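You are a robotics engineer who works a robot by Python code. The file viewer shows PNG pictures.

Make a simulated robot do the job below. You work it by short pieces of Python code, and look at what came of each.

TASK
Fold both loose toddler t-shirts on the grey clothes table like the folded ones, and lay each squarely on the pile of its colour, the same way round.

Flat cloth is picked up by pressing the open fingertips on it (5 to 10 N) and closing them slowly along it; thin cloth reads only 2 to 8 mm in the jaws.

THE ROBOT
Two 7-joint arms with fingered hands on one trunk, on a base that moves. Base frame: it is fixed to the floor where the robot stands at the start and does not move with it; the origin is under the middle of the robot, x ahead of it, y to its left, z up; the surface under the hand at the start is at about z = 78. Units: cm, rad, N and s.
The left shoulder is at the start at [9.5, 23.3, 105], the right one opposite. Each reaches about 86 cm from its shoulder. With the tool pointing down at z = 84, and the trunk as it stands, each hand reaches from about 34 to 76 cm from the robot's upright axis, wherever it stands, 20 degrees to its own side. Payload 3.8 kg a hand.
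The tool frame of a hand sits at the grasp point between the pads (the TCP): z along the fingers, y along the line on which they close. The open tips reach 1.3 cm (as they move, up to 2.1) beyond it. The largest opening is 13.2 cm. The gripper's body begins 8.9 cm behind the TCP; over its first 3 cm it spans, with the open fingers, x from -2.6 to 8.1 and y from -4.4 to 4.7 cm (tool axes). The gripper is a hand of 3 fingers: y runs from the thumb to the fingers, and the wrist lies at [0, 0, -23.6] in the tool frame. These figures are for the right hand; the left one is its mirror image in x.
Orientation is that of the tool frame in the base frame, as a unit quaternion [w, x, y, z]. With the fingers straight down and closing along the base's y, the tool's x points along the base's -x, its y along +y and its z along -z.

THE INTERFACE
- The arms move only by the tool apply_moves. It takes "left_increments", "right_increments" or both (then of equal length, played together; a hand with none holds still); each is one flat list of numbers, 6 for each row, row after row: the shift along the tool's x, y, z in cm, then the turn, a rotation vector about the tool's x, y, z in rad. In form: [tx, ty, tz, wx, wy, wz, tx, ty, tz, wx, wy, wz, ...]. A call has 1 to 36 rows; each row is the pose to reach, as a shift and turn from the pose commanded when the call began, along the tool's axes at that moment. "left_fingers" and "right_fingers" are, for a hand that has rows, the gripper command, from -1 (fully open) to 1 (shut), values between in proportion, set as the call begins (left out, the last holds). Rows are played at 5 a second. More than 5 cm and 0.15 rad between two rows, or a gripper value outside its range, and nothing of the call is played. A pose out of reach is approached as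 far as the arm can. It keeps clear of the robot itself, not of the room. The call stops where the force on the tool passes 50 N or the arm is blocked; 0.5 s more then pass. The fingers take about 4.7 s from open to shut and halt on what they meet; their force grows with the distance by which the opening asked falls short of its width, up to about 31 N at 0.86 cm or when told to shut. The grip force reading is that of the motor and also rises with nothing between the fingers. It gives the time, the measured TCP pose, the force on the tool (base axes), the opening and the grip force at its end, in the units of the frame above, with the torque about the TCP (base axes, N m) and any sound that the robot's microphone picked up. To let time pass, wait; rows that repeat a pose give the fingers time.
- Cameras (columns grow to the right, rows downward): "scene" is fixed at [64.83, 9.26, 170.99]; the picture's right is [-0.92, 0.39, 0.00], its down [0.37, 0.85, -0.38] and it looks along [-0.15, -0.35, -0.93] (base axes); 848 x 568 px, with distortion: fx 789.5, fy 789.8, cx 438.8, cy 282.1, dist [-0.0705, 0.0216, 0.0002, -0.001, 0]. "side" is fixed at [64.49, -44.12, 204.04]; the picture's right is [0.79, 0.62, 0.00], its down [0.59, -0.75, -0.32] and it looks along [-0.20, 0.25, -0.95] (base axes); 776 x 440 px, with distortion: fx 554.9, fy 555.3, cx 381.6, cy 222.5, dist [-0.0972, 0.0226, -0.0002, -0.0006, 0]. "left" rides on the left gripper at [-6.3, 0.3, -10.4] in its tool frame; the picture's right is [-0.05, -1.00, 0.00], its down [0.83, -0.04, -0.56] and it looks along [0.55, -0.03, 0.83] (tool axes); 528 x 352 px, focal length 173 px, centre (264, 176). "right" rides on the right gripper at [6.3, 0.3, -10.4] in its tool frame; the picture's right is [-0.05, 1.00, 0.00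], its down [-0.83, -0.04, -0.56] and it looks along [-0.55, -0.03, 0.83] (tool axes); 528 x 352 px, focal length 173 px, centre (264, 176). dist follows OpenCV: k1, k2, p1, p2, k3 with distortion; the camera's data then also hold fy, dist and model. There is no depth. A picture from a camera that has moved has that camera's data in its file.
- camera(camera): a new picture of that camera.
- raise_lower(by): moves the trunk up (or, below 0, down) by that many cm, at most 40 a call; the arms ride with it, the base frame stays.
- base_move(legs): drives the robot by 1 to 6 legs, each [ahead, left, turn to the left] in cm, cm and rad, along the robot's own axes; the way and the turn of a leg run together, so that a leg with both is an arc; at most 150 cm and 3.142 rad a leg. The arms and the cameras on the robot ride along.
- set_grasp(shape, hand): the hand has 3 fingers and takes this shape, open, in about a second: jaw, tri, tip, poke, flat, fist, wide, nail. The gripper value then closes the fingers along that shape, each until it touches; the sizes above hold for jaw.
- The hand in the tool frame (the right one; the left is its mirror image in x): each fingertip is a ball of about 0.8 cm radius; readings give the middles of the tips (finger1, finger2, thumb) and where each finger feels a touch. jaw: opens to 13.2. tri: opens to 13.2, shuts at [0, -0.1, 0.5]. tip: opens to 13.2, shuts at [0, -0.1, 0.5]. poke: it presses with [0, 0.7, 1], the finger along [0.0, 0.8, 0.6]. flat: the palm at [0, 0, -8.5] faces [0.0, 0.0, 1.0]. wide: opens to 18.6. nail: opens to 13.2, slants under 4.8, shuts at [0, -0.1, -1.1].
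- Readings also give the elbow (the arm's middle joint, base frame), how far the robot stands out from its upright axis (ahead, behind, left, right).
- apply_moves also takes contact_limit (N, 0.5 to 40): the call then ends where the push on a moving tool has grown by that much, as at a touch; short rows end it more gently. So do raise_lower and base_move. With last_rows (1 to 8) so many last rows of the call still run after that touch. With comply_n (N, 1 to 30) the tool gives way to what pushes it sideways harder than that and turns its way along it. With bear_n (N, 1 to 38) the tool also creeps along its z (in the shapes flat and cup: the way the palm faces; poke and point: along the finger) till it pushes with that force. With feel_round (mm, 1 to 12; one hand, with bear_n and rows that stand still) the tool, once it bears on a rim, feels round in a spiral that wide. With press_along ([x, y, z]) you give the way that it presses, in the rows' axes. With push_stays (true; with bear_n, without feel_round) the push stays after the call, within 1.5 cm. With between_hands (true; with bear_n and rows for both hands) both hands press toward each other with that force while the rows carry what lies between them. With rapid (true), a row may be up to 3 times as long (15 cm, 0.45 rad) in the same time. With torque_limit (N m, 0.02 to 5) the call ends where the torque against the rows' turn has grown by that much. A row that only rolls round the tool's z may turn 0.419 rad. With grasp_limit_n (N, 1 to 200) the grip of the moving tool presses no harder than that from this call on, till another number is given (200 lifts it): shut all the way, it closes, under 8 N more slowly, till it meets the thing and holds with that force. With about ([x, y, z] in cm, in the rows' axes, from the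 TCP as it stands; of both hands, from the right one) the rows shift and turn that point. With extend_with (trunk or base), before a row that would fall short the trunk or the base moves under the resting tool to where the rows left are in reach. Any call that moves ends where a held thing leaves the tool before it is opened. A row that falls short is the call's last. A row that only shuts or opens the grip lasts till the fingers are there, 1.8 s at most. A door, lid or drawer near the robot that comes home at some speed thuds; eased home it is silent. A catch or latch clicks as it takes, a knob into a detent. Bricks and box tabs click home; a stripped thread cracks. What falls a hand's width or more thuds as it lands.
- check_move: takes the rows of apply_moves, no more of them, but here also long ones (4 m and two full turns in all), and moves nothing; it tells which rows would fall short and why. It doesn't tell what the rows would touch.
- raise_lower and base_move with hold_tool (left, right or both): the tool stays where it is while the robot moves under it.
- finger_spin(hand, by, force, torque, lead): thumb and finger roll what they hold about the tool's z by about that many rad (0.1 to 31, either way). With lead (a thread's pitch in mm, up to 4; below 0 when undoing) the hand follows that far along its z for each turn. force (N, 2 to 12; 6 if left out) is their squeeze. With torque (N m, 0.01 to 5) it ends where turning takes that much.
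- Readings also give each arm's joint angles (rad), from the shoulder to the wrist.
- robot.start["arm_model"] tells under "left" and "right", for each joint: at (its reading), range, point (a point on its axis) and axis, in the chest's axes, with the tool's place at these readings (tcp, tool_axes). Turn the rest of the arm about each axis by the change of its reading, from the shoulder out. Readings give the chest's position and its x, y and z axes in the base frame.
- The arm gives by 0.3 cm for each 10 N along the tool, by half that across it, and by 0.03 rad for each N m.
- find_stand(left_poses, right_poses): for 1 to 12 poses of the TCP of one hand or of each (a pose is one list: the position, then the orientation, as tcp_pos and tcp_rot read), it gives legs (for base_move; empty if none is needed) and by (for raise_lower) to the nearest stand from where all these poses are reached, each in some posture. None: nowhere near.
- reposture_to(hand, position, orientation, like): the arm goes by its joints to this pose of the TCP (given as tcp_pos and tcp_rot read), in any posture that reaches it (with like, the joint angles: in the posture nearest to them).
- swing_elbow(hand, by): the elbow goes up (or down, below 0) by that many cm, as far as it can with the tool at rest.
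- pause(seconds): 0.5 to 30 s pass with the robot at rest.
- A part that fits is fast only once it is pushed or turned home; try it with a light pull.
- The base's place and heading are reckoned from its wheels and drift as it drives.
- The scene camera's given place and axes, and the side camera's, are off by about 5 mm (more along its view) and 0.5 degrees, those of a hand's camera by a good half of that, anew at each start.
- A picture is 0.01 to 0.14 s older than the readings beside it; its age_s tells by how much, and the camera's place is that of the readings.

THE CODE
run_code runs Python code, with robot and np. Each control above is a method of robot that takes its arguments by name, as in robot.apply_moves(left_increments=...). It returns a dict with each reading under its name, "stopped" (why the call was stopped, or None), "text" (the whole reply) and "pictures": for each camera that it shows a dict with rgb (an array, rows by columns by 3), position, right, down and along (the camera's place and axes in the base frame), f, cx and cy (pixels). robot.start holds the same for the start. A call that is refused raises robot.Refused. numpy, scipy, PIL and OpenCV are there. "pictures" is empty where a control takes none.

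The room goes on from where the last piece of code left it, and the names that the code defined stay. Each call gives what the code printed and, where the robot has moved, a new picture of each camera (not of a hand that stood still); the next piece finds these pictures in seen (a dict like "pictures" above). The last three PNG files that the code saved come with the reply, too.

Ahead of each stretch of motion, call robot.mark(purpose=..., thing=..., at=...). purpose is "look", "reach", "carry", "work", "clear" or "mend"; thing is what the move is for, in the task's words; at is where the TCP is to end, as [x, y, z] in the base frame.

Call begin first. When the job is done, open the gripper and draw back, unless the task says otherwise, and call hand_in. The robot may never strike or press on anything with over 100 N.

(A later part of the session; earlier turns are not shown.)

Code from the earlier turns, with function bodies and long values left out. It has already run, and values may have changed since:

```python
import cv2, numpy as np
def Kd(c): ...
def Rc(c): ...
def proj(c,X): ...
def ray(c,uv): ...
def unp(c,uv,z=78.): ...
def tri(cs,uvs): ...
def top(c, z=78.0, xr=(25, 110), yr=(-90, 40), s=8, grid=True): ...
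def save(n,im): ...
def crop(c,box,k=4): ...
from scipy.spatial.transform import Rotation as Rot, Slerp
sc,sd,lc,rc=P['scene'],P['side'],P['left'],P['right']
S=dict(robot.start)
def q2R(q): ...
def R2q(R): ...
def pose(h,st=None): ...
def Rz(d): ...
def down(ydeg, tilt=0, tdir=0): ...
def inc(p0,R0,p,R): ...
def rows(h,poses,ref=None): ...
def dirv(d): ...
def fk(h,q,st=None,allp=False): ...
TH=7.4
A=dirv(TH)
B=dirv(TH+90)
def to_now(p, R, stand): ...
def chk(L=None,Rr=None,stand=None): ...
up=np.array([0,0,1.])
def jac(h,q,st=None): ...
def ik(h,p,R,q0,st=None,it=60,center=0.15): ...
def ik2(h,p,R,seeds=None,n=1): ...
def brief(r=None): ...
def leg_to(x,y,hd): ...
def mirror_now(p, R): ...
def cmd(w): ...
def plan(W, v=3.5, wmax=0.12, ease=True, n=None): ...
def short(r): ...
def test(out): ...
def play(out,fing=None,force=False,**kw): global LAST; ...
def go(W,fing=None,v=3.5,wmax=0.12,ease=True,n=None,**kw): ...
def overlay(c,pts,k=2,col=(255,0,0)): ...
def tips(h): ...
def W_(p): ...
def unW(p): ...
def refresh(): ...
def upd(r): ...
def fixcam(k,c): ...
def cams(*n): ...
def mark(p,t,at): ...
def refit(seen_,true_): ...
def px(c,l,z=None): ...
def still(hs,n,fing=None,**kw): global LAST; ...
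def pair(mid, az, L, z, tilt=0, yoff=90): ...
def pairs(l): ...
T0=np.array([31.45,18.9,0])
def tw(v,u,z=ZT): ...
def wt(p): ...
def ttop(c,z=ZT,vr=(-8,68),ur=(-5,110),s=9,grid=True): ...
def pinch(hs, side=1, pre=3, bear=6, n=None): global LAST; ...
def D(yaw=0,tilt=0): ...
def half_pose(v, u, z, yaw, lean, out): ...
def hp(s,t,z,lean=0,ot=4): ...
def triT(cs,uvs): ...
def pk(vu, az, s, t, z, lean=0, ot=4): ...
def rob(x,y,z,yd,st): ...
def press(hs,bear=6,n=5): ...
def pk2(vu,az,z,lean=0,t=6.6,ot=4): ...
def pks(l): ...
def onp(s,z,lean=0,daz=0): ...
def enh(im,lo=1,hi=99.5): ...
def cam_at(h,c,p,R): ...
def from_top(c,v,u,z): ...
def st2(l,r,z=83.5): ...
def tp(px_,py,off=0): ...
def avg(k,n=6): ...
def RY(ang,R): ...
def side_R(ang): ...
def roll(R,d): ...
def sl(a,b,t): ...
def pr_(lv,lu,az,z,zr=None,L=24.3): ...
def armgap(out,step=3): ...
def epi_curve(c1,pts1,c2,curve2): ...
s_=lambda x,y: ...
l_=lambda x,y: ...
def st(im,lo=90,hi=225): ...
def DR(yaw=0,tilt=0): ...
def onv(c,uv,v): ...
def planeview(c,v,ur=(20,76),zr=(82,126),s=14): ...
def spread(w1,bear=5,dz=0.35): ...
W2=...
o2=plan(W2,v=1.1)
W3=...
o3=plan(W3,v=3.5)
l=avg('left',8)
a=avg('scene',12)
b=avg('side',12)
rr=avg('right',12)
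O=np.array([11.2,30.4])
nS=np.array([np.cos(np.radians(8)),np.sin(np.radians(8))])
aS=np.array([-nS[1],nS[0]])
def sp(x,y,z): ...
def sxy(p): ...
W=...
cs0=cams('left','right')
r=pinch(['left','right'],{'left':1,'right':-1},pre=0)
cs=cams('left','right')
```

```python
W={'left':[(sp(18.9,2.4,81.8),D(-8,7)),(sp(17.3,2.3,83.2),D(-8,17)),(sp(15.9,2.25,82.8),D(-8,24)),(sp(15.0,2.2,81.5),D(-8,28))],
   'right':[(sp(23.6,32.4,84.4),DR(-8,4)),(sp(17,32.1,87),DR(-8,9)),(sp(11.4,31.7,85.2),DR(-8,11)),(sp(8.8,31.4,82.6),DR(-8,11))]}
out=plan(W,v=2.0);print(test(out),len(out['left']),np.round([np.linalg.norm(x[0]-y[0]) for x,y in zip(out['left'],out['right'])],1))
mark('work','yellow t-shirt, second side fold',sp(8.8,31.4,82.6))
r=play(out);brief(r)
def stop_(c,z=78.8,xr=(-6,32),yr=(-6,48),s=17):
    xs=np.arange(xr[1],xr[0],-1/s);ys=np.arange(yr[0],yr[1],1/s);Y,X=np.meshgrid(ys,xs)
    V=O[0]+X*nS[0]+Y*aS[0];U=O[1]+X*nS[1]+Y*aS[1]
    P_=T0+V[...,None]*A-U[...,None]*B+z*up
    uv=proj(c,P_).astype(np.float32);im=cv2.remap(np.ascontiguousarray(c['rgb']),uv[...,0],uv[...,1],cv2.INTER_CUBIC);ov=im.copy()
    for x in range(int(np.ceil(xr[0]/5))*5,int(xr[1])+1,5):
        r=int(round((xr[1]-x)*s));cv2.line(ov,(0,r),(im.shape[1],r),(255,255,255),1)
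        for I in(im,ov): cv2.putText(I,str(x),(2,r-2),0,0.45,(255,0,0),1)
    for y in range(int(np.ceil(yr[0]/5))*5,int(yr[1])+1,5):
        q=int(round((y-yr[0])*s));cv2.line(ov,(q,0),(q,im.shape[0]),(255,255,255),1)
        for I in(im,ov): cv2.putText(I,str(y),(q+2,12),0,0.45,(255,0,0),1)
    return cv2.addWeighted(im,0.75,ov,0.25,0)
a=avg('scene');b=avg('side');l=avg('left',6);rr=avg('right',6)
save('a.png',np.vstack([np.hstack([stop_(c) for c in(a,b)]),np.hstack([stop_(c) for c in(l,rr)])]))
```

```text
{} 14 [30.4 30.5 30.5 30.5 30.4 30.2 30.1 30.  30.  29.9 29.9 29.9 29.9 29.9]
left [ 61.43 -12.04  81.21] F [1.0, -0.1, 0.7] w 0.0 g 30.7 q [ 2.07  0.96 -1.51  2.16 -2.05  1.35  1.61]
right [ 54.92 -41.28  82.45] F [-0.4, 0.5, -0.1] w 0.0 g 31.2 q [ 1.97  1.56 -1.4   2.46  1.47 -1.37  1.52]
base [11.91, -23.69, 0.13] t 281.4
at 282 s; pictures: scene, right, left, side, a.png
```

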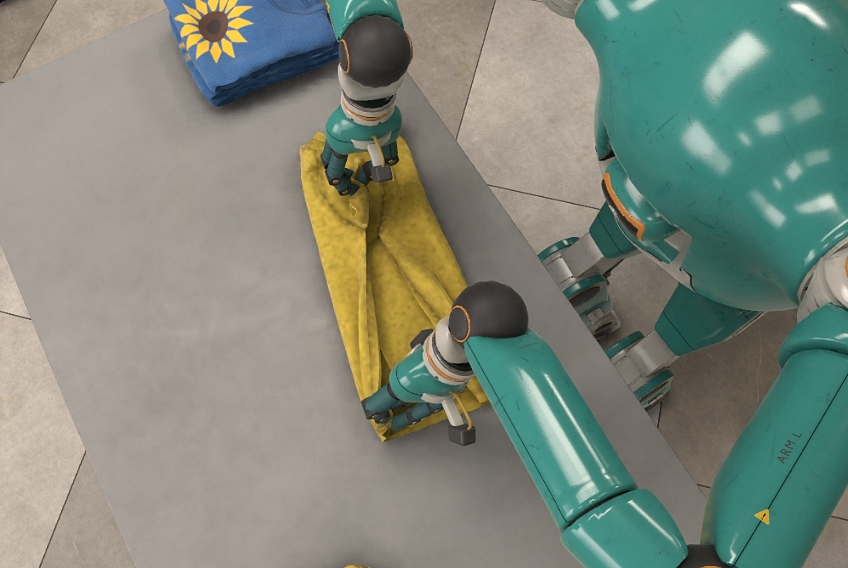

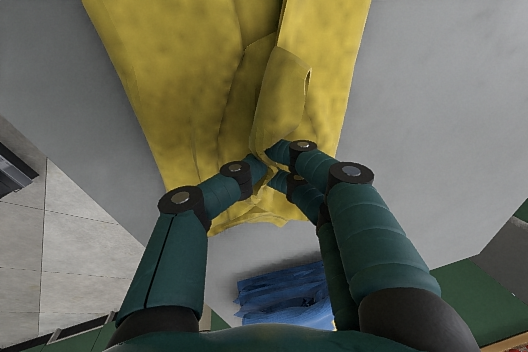

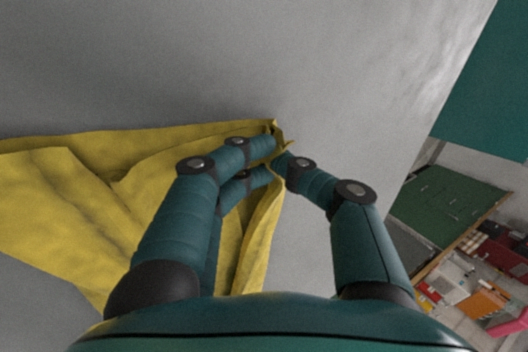

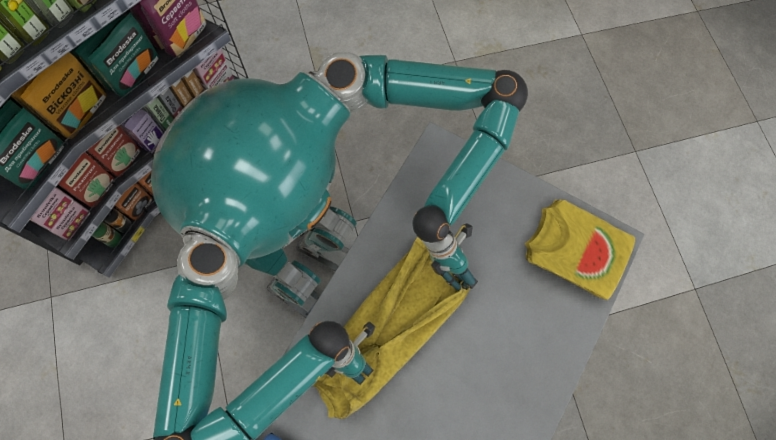

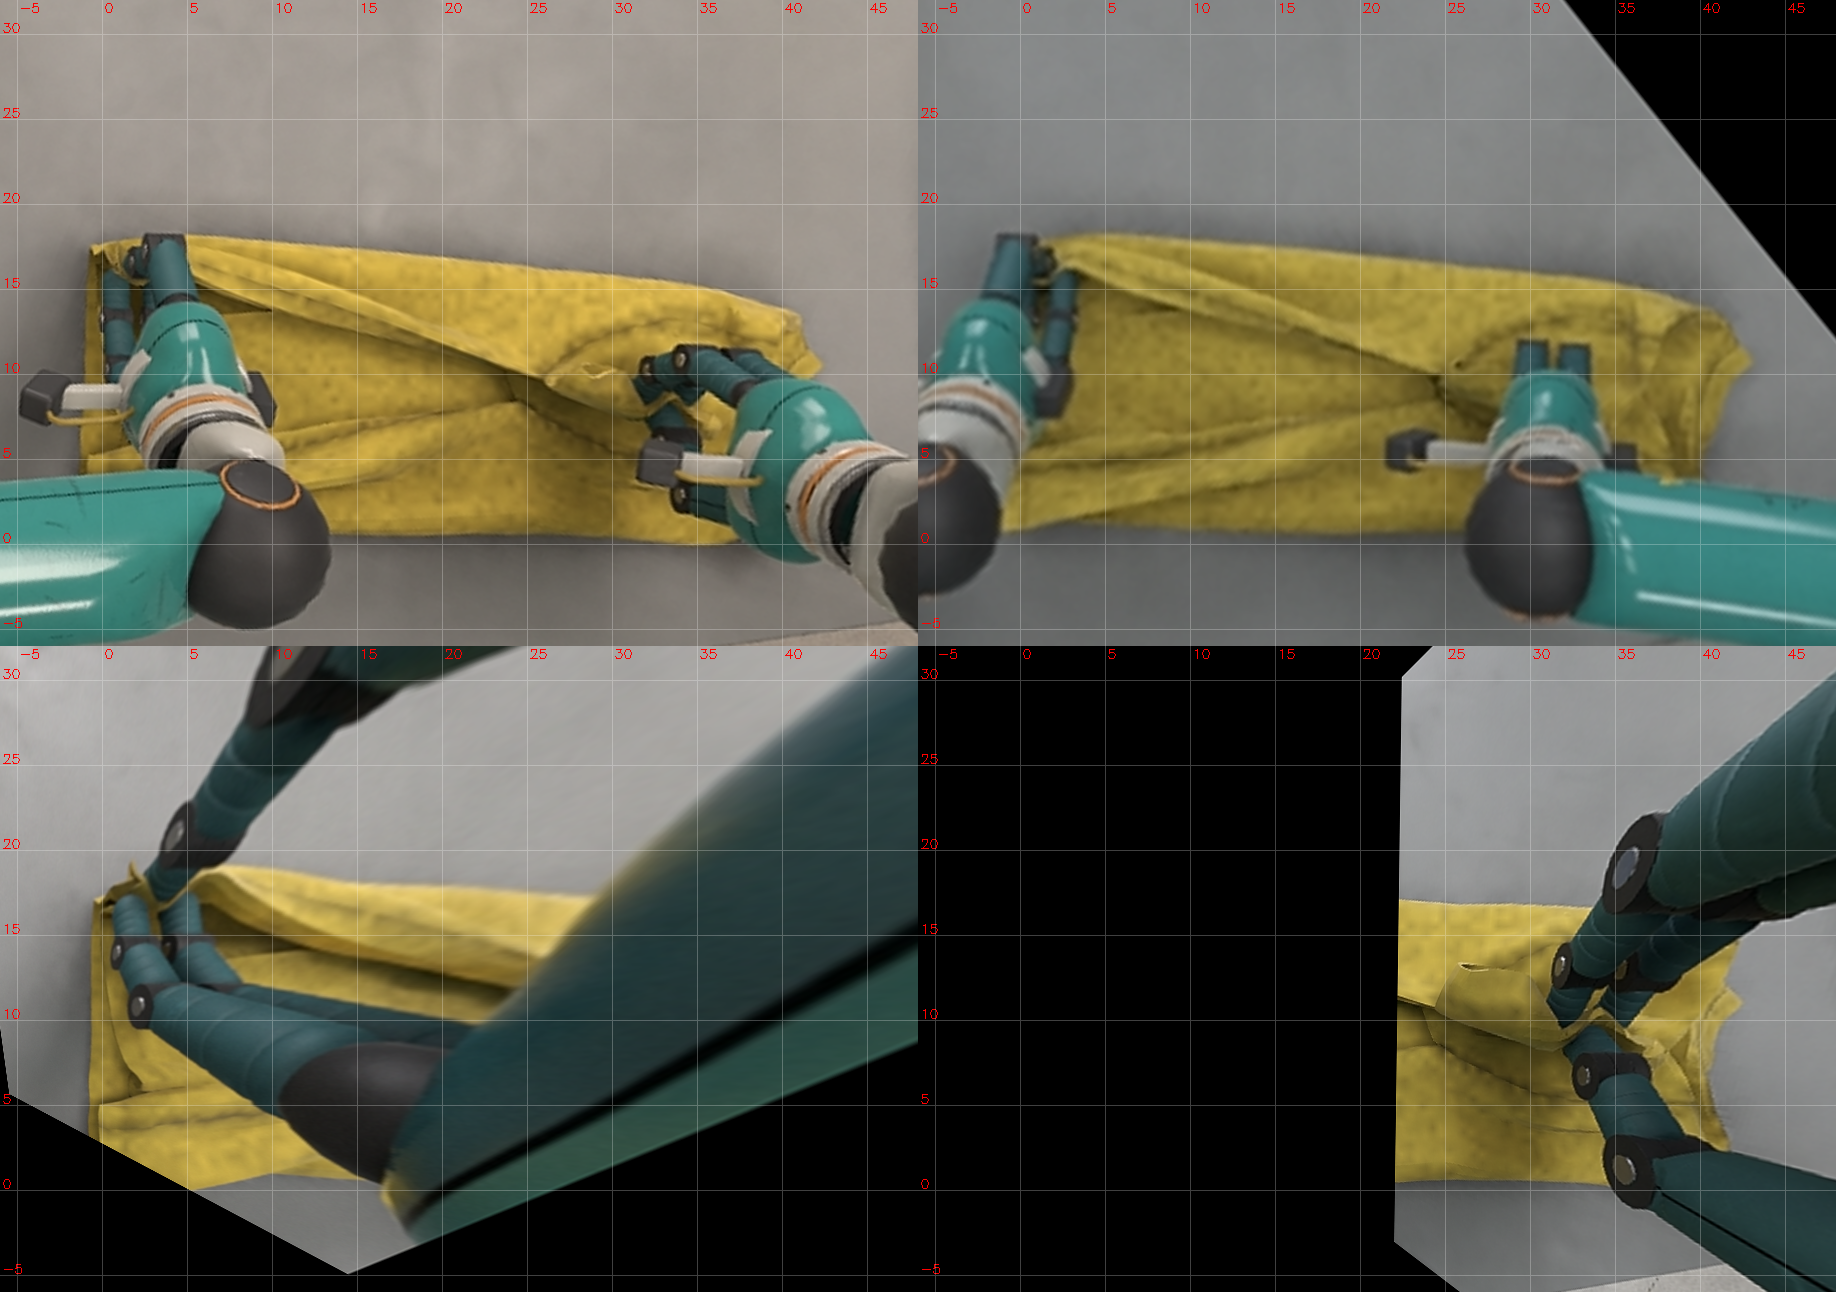

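```python
W={'left':[(sp(14.6,2.3,81.6),D(-8,28)),(sp(14.1,2.4,81.4),D(-8,28))],
   'right':[(sp(11.3,32.3,83.6),DR(-8,14)),(sp(12.2,32.9,82.5),DR(-8,17))]}
out=plan(W,v=1.2);print(test(out),len(out['left']))
r=play(out);brief(r)
a=avg('scene');b=avg('side');l=avg('left',6);rr=avg('right',6)
save('a.png',np.vstack([np.hstack([stop_(c,xr=(-5,24)) for c in(a,b)]),np.hstack([stop_(c,xr=(-5,24)) for c in(l,rr)])]))
```

```text
{} 6
left [ 60.51 -12.36  81.38] F [0.9, -0.2, 0.5] w 0.0 g 30.6 q [ 2.08  0.95 -1.5   2.19 -2.05  1.38  1.65]
right [ 58.26 -42.82  82.46] F [-0.6, 0.9, -0.5] w 0.0 g 30.8 q [ 1.93  1.6  -1.4   2.43  1.35 -1.33  1.47]
base [11.91, -23.69, 0.13] t 283.3
at 297 s; pictures: scene, right, left, side, a.png
```

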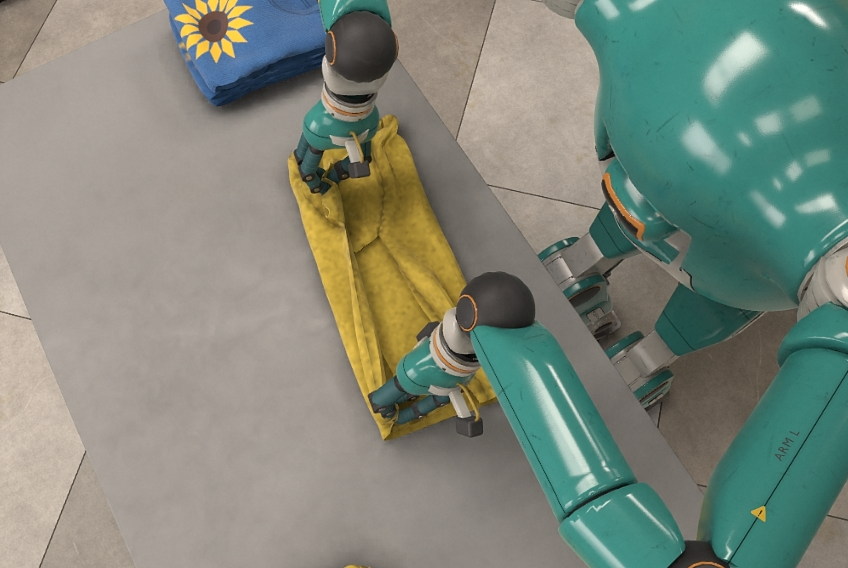

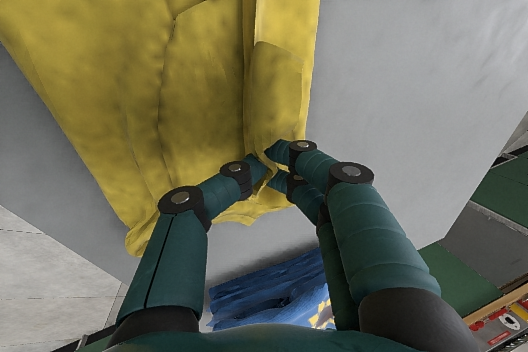

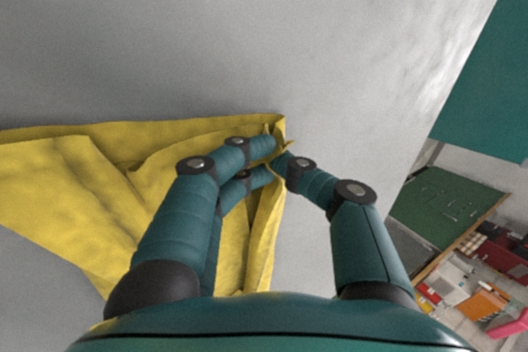

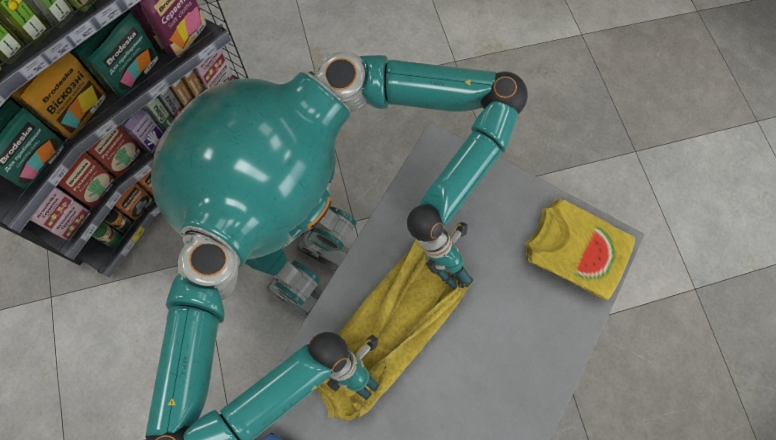

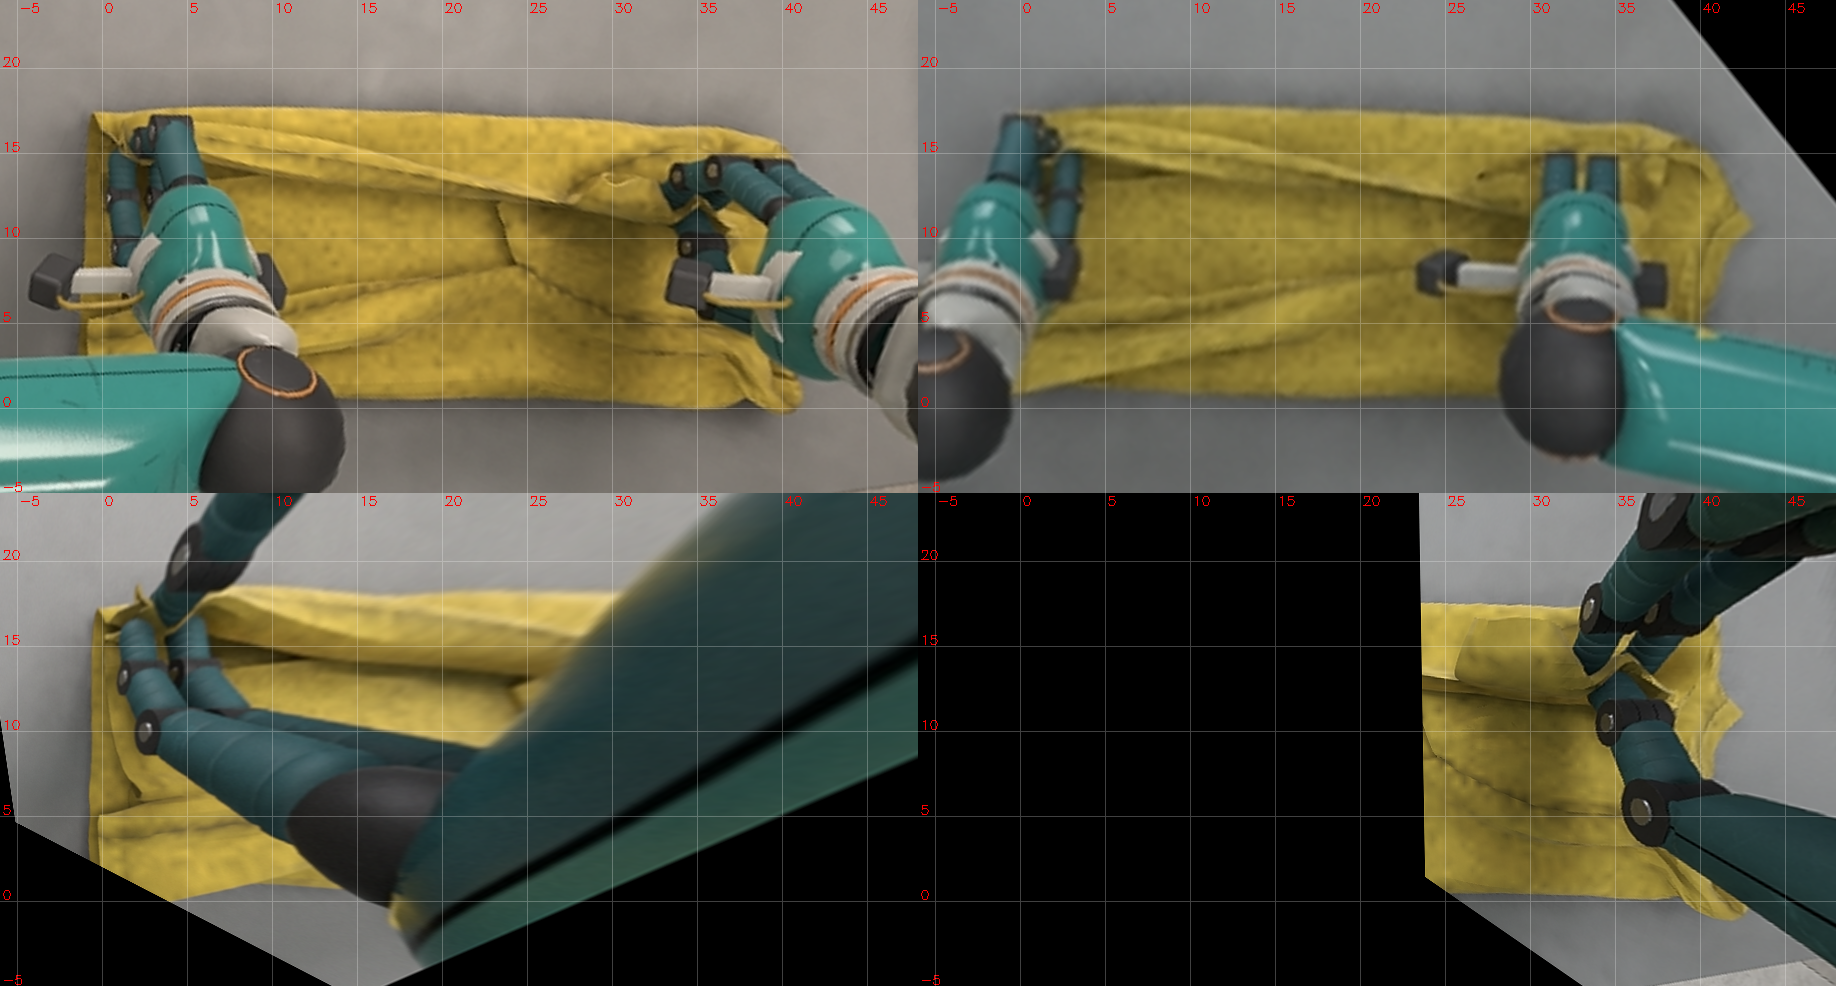

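```python
W={'left':[(sp(12.6,2.5,81.3),D(-8,15)),(sp(10.3,2.6,80.95),D(-8,3)),(sp(10.0,3.2,84),D(-8,0)),(sp(11,6,89),D(-20,0))],
   'right':[(sp(9.8,32.7,82.4),DR(-8,9)),(sp(6.4,32.5,82.2),DR(-8,0)),(sp(6.0,32.6,85),DR(-8,-2)),(sp(6,34,89.5),DR(4,-2))]}
out=plan(W,v=1.3,wmax=0.1);print(test(out),len(out['left']))
mark('clear','yellow t-shirt, second side fold',sp(11,6,89))
r=play(out,{'left':3.6,'right':3.8});brief(r)
a=avg('scene');b=avg('side');l=avg('left',6);rr=avg('right',6)
save('a.png',np.vstack([np.hstack([stop_(c,xr=(-5,24)) for c in(a,b)]),np.hstack([stop_(c,xr=(-5,24)) for c in(l,rr)])]))
```

```text
{} 14
left [ 57.44 -15.96  89.01] F [0.6, 0.0, 0.0] w 3.67 g 0.1 q [ 2.21  0.83 -1.34  1.8  -1.35  1.57  1.12]
right [ 52.17 -43.91  89.57] F [0.4, -0.4, 0.1] w 3.8 g 0.0 q [ 2.09  1.66 -1.3   2.33  1.92 -1.55  1.09]
base [11.91, -23.69, 0.13] t 304.5
at 305 s; pictures: scene, right, left, side, a.png
```

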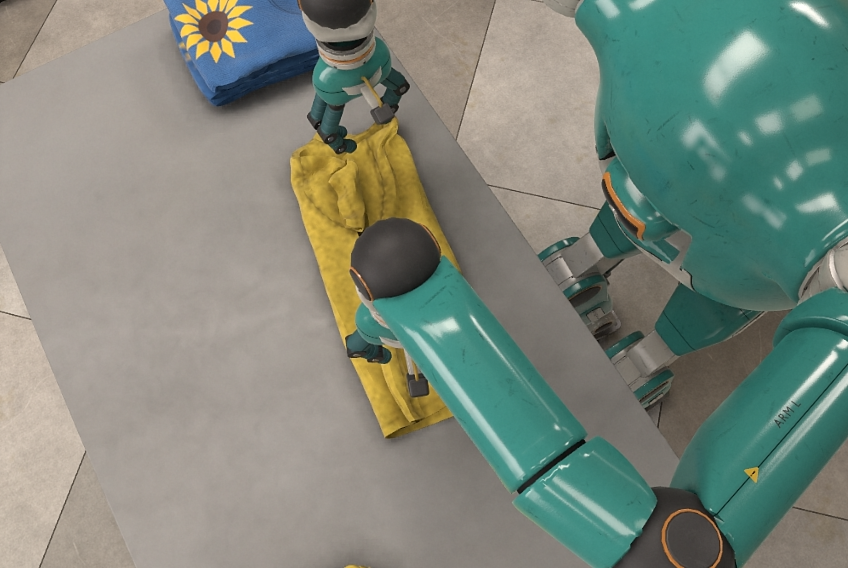

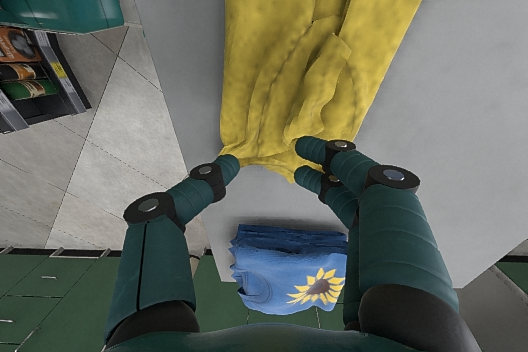

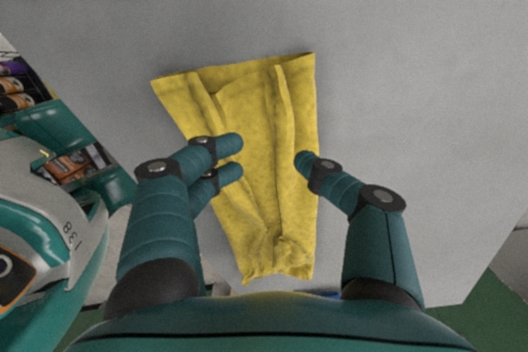

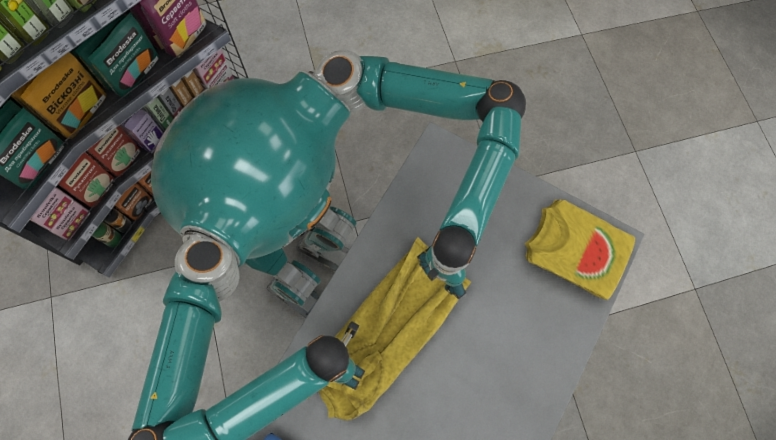

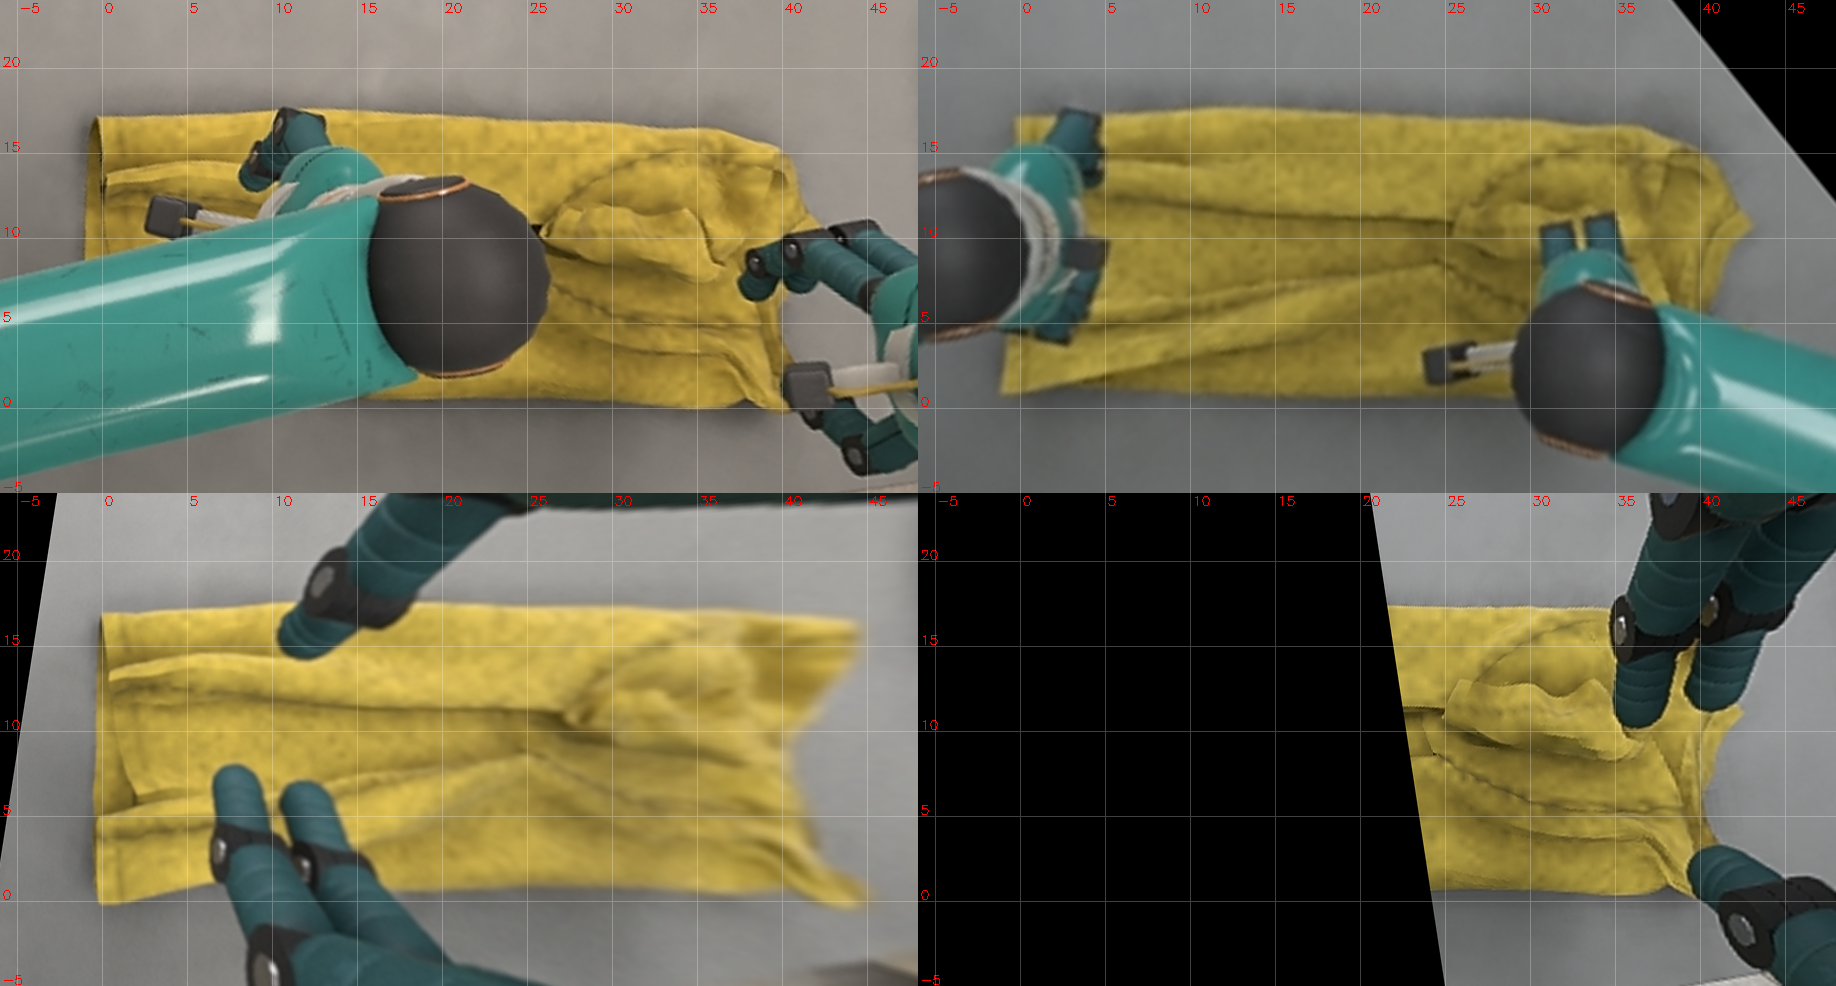

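```python
def hg(xc,y,z,lean=0,t=6.2,ot=5,yaw=0):
    # both hands closing along the strip, thumbs toward the neck; lean>0: fingertips toward the neck side (+y)
    az=TH+82+yaw;res=[]
    for s_ in(1,-1):
        R=down(az,lean,az+180)
        R=Rot.from_rotvec(dirv(az)*np.radians(ot*s_))*R
        res.append((sp(xc,y,z)+s_*t*dirv(az-90),R))
    return res
L_,R_=hg(8.2,38.8,80,20)
print('wrists',sxy(L_[0]-23.6*L_[1].apply([0,0,1])),sxy(R_[0]-23.6*R_[1].apply([0,0,1])),'cams',sxy(L_[0]+L_[1].apply([-6.3,0,-10.4])),sxy(R_[0]+R_[1].apply([6.3,0,-10.4])))
def stand(v,u,hd=0): p=tw(v,u,0);return (p[0],p[1],TH+hd)
def chain(h,q):
    pos,Rt,pts,_=fk(h,q,allp=True);ch=[pts[1],pts[3],pts[5],pos-9*Rt[:,2]]
    return np.vstack([np.linspace(ch[k],ch[k+1],14) for k in range(3)])
def sim(seq,verbose=True,q0=None):
    qs=q0 or {h:np.array(S[h+'_joint angles']) for h in('left','right')};qs=dict(qs);prev={h:fk(h,qs[h])[:2] for h in qs}
    prev={h:(prev[h][0],Rot.from_matrix(prev[h][1])) for h in prev};res=[]
    for (Lp,Rp),st_ in seq:
        tg={'left':to_now(*Lp,st_),'right':to_now(*Rp,st_)};g=99;er={}
        for f in np.linspace(0.2,1,5):
            for h in qs:
                o=ik(h,prev[h][0]*(1-f)+tg[h][0]*f,sl(prev[h][1],tg[h][1],f),qs[h],it=25,center=0.05);qs[h]=o[0];er[h]=o[1]
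            gg=np.linalg.norm(chain('left',qs['left'])[:,None]-chain('right',qs['right'])[None],axis=2).min();g=min(g,gg)
        prev=tg;res.append((g,max(er.values())))
        if verbose: print('gap %.1f err %.2f %.2f'%(g,er['left'],er['right']),np.round(qs['left'],2),np.round(qs['right'],2))
    return res
for v0,u0,stp in[(-31,56,20),(-31,58,24),(-32,60,26)]:
    s0=stand(v0,u0);s1=stand(v0+stp*nS[1],u0-stp*nS[0]);print(v0,u0,stp)
    ym=17.5
    seq=[(hg(8.2,38.8,85),s0),(hg(8.2,38.8,79.8),s0),(hg(8.3,35,86,5),s0),(hg(8.5,ym+stp/2,91,12),s0),(hg(8.5,ym-stp/2,91,12),s1),(hg(9,-2,82,40),s1),(hg(9,-6.5,81.3,20),s1),(hg(9,-6,88,5),s1),(hg(8.8,14.5,84,0),s1)]
    sim(seq)
```

```text
wrists [ 16.3  30.7 102.1] [  0.1  30.7 102.1] cams [21.5 35.2 89.2] [-5.1 35.2 89.2]
-31 56 20
gap 13.3 err 0.00 0.00 [ 2.34  0.21 -1.58  0.92 -1.15  1.51 -0.55] [ 2.17  1.22 -1.45  2.35  1.67 -1.42  0.17]
gap 13.3 err 0.00 0.00 [ 2.26  0.18 -1.62  0.92 -1.2   1.43 -0.54] [ 2.08  1.18 -1.53  2.36  1.51 -1.35  0.22]
gap 13.5 err 0.00 0.00 [ 2.31  0.41 -1.56  1.14 -1.15  1.43 -0.52] [ 2.31  1.02 -1.54  2.22  1.74 -1.46  0.24]
gap 12.9 err 0.00 0.00 [ 2.31  0.71 -1.49  1.35 -1.09  1.42 -0.58] [ 2.49  0.73 -1.56  1.9   1.93 -1.58  0.22]
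gap 12.9 err 0.00 0.00 [ 2.31  0.71 -1.49  1.35 -1.09  1.42 -0.58] [ 2.49  0.73 -1.56  1.9   1.93 -1.58  0.22]
gap 9.1 err 0.00 0.00 [ 1.82  1.07 -1.29  1.51 -0.95  1.11 -1.01] [ 2.51 -0.06 -2.    1.    2.17 -1.78 -0.07]
gap 9.3 err 0.00 0.00 [ 1.98  1.05 -1.42  1.51 -1.16  1.28 -0.86] [ 2.43  0.11 -1.74  1.2   1.95 -1.58  0.07]
gap 10.4 err 0.00 0.00 [ 2.26  0.95 -1.58  1.47 -1.16  1.47 -0.74] [ 2.43  0.39 -1.52  1.51  1.84 -1.51  0.18]
gap 12.0 err 0.00 0.00 [ 2.32  0.34 -1.62  1.06 -1.16  1.46 -0.55] [ 2.23  1.06 -1.52  2.25  1.66 -1.38  0.23]
-31 58 24
gap 13.4 err 0.00 0.00 [ 2.33  0.29 -1.58  1.03 -1.17  1.49 -0.52] [ 2.2   1.14 -1.46  2.32  1.67 -1.42  0.22]
gap 13.6 err 0.00 0.00 [ 2.26  0.26 -1.62  1.03 -1.21  1.41 -0.51] [ 2.11  1.1  -1.54  2.33  1.52 -1.35  0.26]
gap 13.7 err 0.00 0.00 [ 2.3   0.47 -1.55  1.22 -1.16  1.42 -0.51] [ 2.32  0.96 -1.53  2.18  1.75 -1.46  0.27]
gap 13.0 err 0.00 0.00 [ 2.31  0.71 -1.49  1.37 -1.09  1.42 -0.57] [ 2.49  0.73 -1.56  1.91  1.93 -1.58  0.23]
gap 13.0 err 0.00 0.00 [ 2.3   0.71 -1.49  1.37 -1.09  1.42 -0.57] [ 2.49  0.73 -1.56  1.91  1.93 -1.58  0.22]
gap 9.7 err 0.00 0.00 [ 1.82  1.03 -1.28  1.53 -0.98  1.08 -0.96] [ 2.52  0.02 -1.98  1.15  2.15 -1.75 -0.  ]
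gap 9.9 err 0.00 0.00 [ 1.98  1.01 -1.41  1.52 -1.17  1.27 -0.81] [ 2.43  0.18 -1.74  1.32  1.93 -1.56  0.12]
gap 11.0 err 0.00 0.00 [ 2.27  0.91 -1.57  1.47 -1.16  1.46 -0.7 ] [ 2.42  0.45 -1.52  1.61  1.84 -1.5   0.21]
gap 12.5 err 0.00 0.00 [ 2.33  0.28 -1.62  1.   -1.15  1.47 -0.55] [ 2.22  1.13 -1.52  2.3   1.65 -1.38  0.21]
-32 60 26
gap 13.4 err 0.00 0.00 [ 2.32  0.34 -1.59  1.06 -1.17  1.49 -0.54] [ 2.21  1.07 -1.47  2.25  1.67 -1.42  0.22]
gap 13.4 err 0.00 0.00 [ 2.25  0.32 -1.62  1.07 -1.22  1.41 -0.53] [ 2.13  1.03 -1.55  2.26  1.53 -1.35  0.27]
gap 13.4 err 0.00 0.00 [ 2.3   0.52 -1.56  1.24 -1.16  1.42 -0.55] [ 2.33  0.89 -1.54  2.11  1.75 -1.46  0.26]
gap 12.6 err 0.00 0.00 [ 2.3   0.73 -1.5   1.35 -1.09  1.42 -0.61] [ 2.49  0.69 -1.56  1.85  1.93 -1.58  0.2 ]
gap 12.6 err 0.00 0.00 [ 2.3   0.73 -1.5   1.35 -1.09  1.42 -0.61] [ 2.49  0.69 -1.57  1.85  1.93 -1.58  0.2 ]
gap 9.5 err 0.00 0.00 [ 1.83  1.02 -1.29  1.49 -0.97  1.09 -0.98] [ 2.51  0.01 -1.99  1.11  2.15 -1.75 -0.03]
gap 9.7 err 0.00 0.00 [ 1.99  1.   -1.42  1.49 -1.16  1.27 -0.84] [ 2.43  0.18 -1.74  1.29  1.93 -1.56  0.1 ]
gap 10.7 err 0.00 0.00 [ 2.27  0.9  -1.58  1.43 -1.15  1.46 -0.72] [ 2.42  0.45 -1.52  1.58  1.84 -1.5   0.18]
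gap 12.2 err 0.00 0.00 [ 2.33  0.26 -1.63  0.95 -1.14  1.48 -0.58] [ 2.22  1.13 -1.53  2.27  1.65 -1.38  0.19]
at 305 s; pictures: none, as the robot has not moved
```

```python
def hseq(v0,u0,hd,stp,ot2=7):
    s0=stand(v0,u0,hd);s1=stand(v0+stp*nS[1],u0-stp*nS[0],hd);ym=17.5
    return [(hg(8.2,38.8,85),s0),(hg(8.2,38.8,79.8),s0),(hg(8.3,35,86,5),s0),(hg(8.5,ym+stp/2,91,12,ot=6),s0),(hg(8.5,ym-stp/2,91,12,ot=6),s1),(hg(9,-2,82,38,ot=ot2),s1),(hg(9,-6.5,81.3,18,ot=ot2),s1),(hg(9,-6,88,5,ot=ot2),s1),(hg(8.8,14.5,84,0),s1)]
for hd in(-15,-25,-32):
  for v0,u0,stp in[(-28,48,16),(-28,44,16),(-28,40,14),(-28,40,0),(-28,34,0),(-28,46,22)]:
    rs=sim(hseq(v0,u0,hd,stp),verbose=False)
    print(hd,v0,u0,stp,'gap',np.round([x[0] for x in rs],1),'err',np.round(max(x[1] for x in rs),2))
```

```text
-15 -28 48 16 gap [14.  14.  14.  14.  14.2 12.9 13.2 14.4 14. ] err 0.0
-15 -28 44 16 gap [14.  14.  14.  14.  14.2 13.7 14.  14.5 14. ] err 0.0
-15 -28 40 14 gap [13.  13.1 14.  14.  14.2 13.9 14.2 14.5 14. ] err 0.0
-15 -28 40 0 gap [13.  13.1 14.  14.  14.2 10.8 10.6 11.7 13.9] err 9.03
-15 -28 34 0 gap [ 9.8  8.9 12.1 14.  14.2 11.8 12.1 13.3 14. ] err 4.69
-15 -28 46 22 gap [14.  14.  14.  14.  14.2 14.1 14.2 14.5 14. ] err 0.0
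-25 -28 48 16 gap [14.  14.  14.  14.  14.2 12.7 13.4 14.5 14. ] err 1.62
-25 -28 44 16 gap [14.  14.  14.  14.  14.2 14.1 14.2 14.5 14. ] err 0.0
-25 -28 40 14 gap [14.  14.  14.  14.  14.2 14.1 14.2 14.5 14. ] err 0.0
-25 -28 40 0 gap [14.  14.  14.  14.  14.2 11.2 12.  11.3 14. ] err 16.1
-25 -28 34 0 gap [12.9 12.9 13.9 14.  14.2 11.2 11.2 13.6 14. ] err 7.8
-25 -28 46 22 gap [14.  14.  14.  14.  14.2 14.1 14.2 14.5 14. ] err 0.0
-32 -28 48 16 gap [14.  14.  14.  14.  14.2 11.4 11.4 13.7 14. ] err 8.19
-32 -28 44 16 gap [14.  14.  14.  14.  14.2 13.3 14.2 14.5 14. ] err 1.22
-32 -28 40 14 gap [14.  14.  14.  14.  14.2 14.1 14.2 14.5 14. ] err 0.0
-32 -28 40 0 gap [14.  14.  14.  14.  14.2 13.5 15.8 11.8 14. ] err 20.38
-32 -28 34 0 gap [14.  14.  14.  14.  14.2 13.1 11.6 12.1 14. ] err 13.49
-32 -28 46 22 gap [14.  14.  14.  14.  14.2 14.1 14.2 14.5 14. ] err 0.0
at 305 s; pictures: none, as the robot has not moved
```

```python
print('wheels',[np.round(wt(p),1) for p in px(a,[(545,262),(590,330),(612,350),(650,400)],8)])
s0=stand(-28.3,42,-20)
Lh,Rh=hg(8.2,38.6,87)
Ln,Rn=to_now(*Lh,s0),to_now(*Rh,s0)
print(wt(Ln[0]),wt(Rn[0]))
pl,Rl=pose('left');pr,Rr_=pose('right')
W={'left':[((pl+Ln[0])/2+[0,0,1]+2*A,sl(Rl,Ln[1],0.55)),Ln],'right':[((pr+Rn[0])/2+[0,0,1],sl(Rr_,Rn[1],0.55)),Rn]}
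out=plan(W,v=3.5,wmax=0.13);print(test(out),len(out['left']),np.round(armgap(out),1))
```

```text
wheels [array([-25. ,  62.8,   8. ]), array([-24.5,  44.3,   8. ]), array([-26. ,  38.1,   8. ]), array([-26.6,  24.9,   8. ])]
[30.41 50.02 87.  ] [18.28 52.61 87.  ]
{} 16 [27.8 25.  21.7 18.5 15.5 14.  14. ]
at 305 s; pictures: scene, side
```

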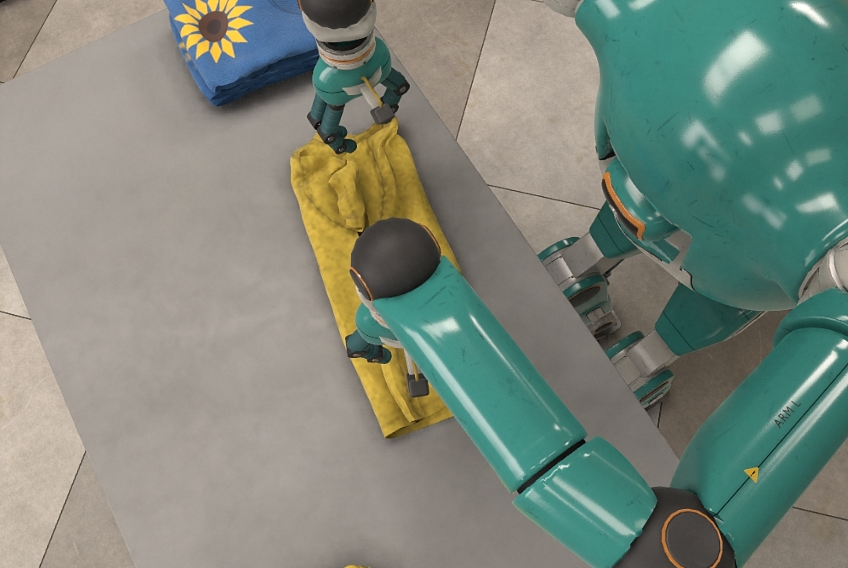

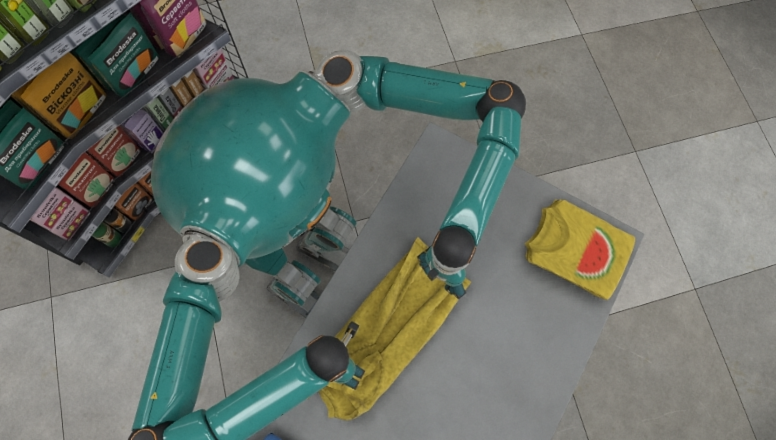

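```python
a_ref,b_ref=a,b
mark('reach','neck end of the yellow t-shirt',hg(8.2,38.6,79.8)[1][0])
r=play(out)
a1=avg('scene',4);b1=avg('side',4)
lg=leg_to(*s0);print(lg)
r=upd(robot.base_move(legs=[lg]));brief(r)
a=avg('scene');b=avg('side');l=avg('left',6);rr=avg('right',6)
kw=dict(z=78.8,xr=(-6,22),yr=(22,50),s=23)
save('a.png',np.vstack([np.hstack([stop_(c,**kw) for c in(a1,b1,a)]),np.hstack([stop_(c,**kw) for c in(l,rr,b)])]))
print(sxy(pose('left')[0]),sxy(pose('right')[0]))
```

```text
[-3.005471966914456, -2.856908130032767, -0.3499114857512855]
left [ 60.38 -48.74  87.02] F [0.3, -0.3, 0.1] w 3.67 g 0.1 q [ 2.22  0.31 -1.32  0.9  -1.4   1.66 -0.28]
right [ 47.97 -48.63  86.95] F [-0.1, 0.2, -0.1] w 3.8 g 0.0 q [ 2.06  1.2  -1.26  2.19  1.69 -1.53 -0.32]
base [9.01, -26.22, -0.226] t 309.8
[14.3 38.8 87. ] [ 1.9 38.8 87. ]
at 310 s; pictures: scene, right, left, side, a.png
```

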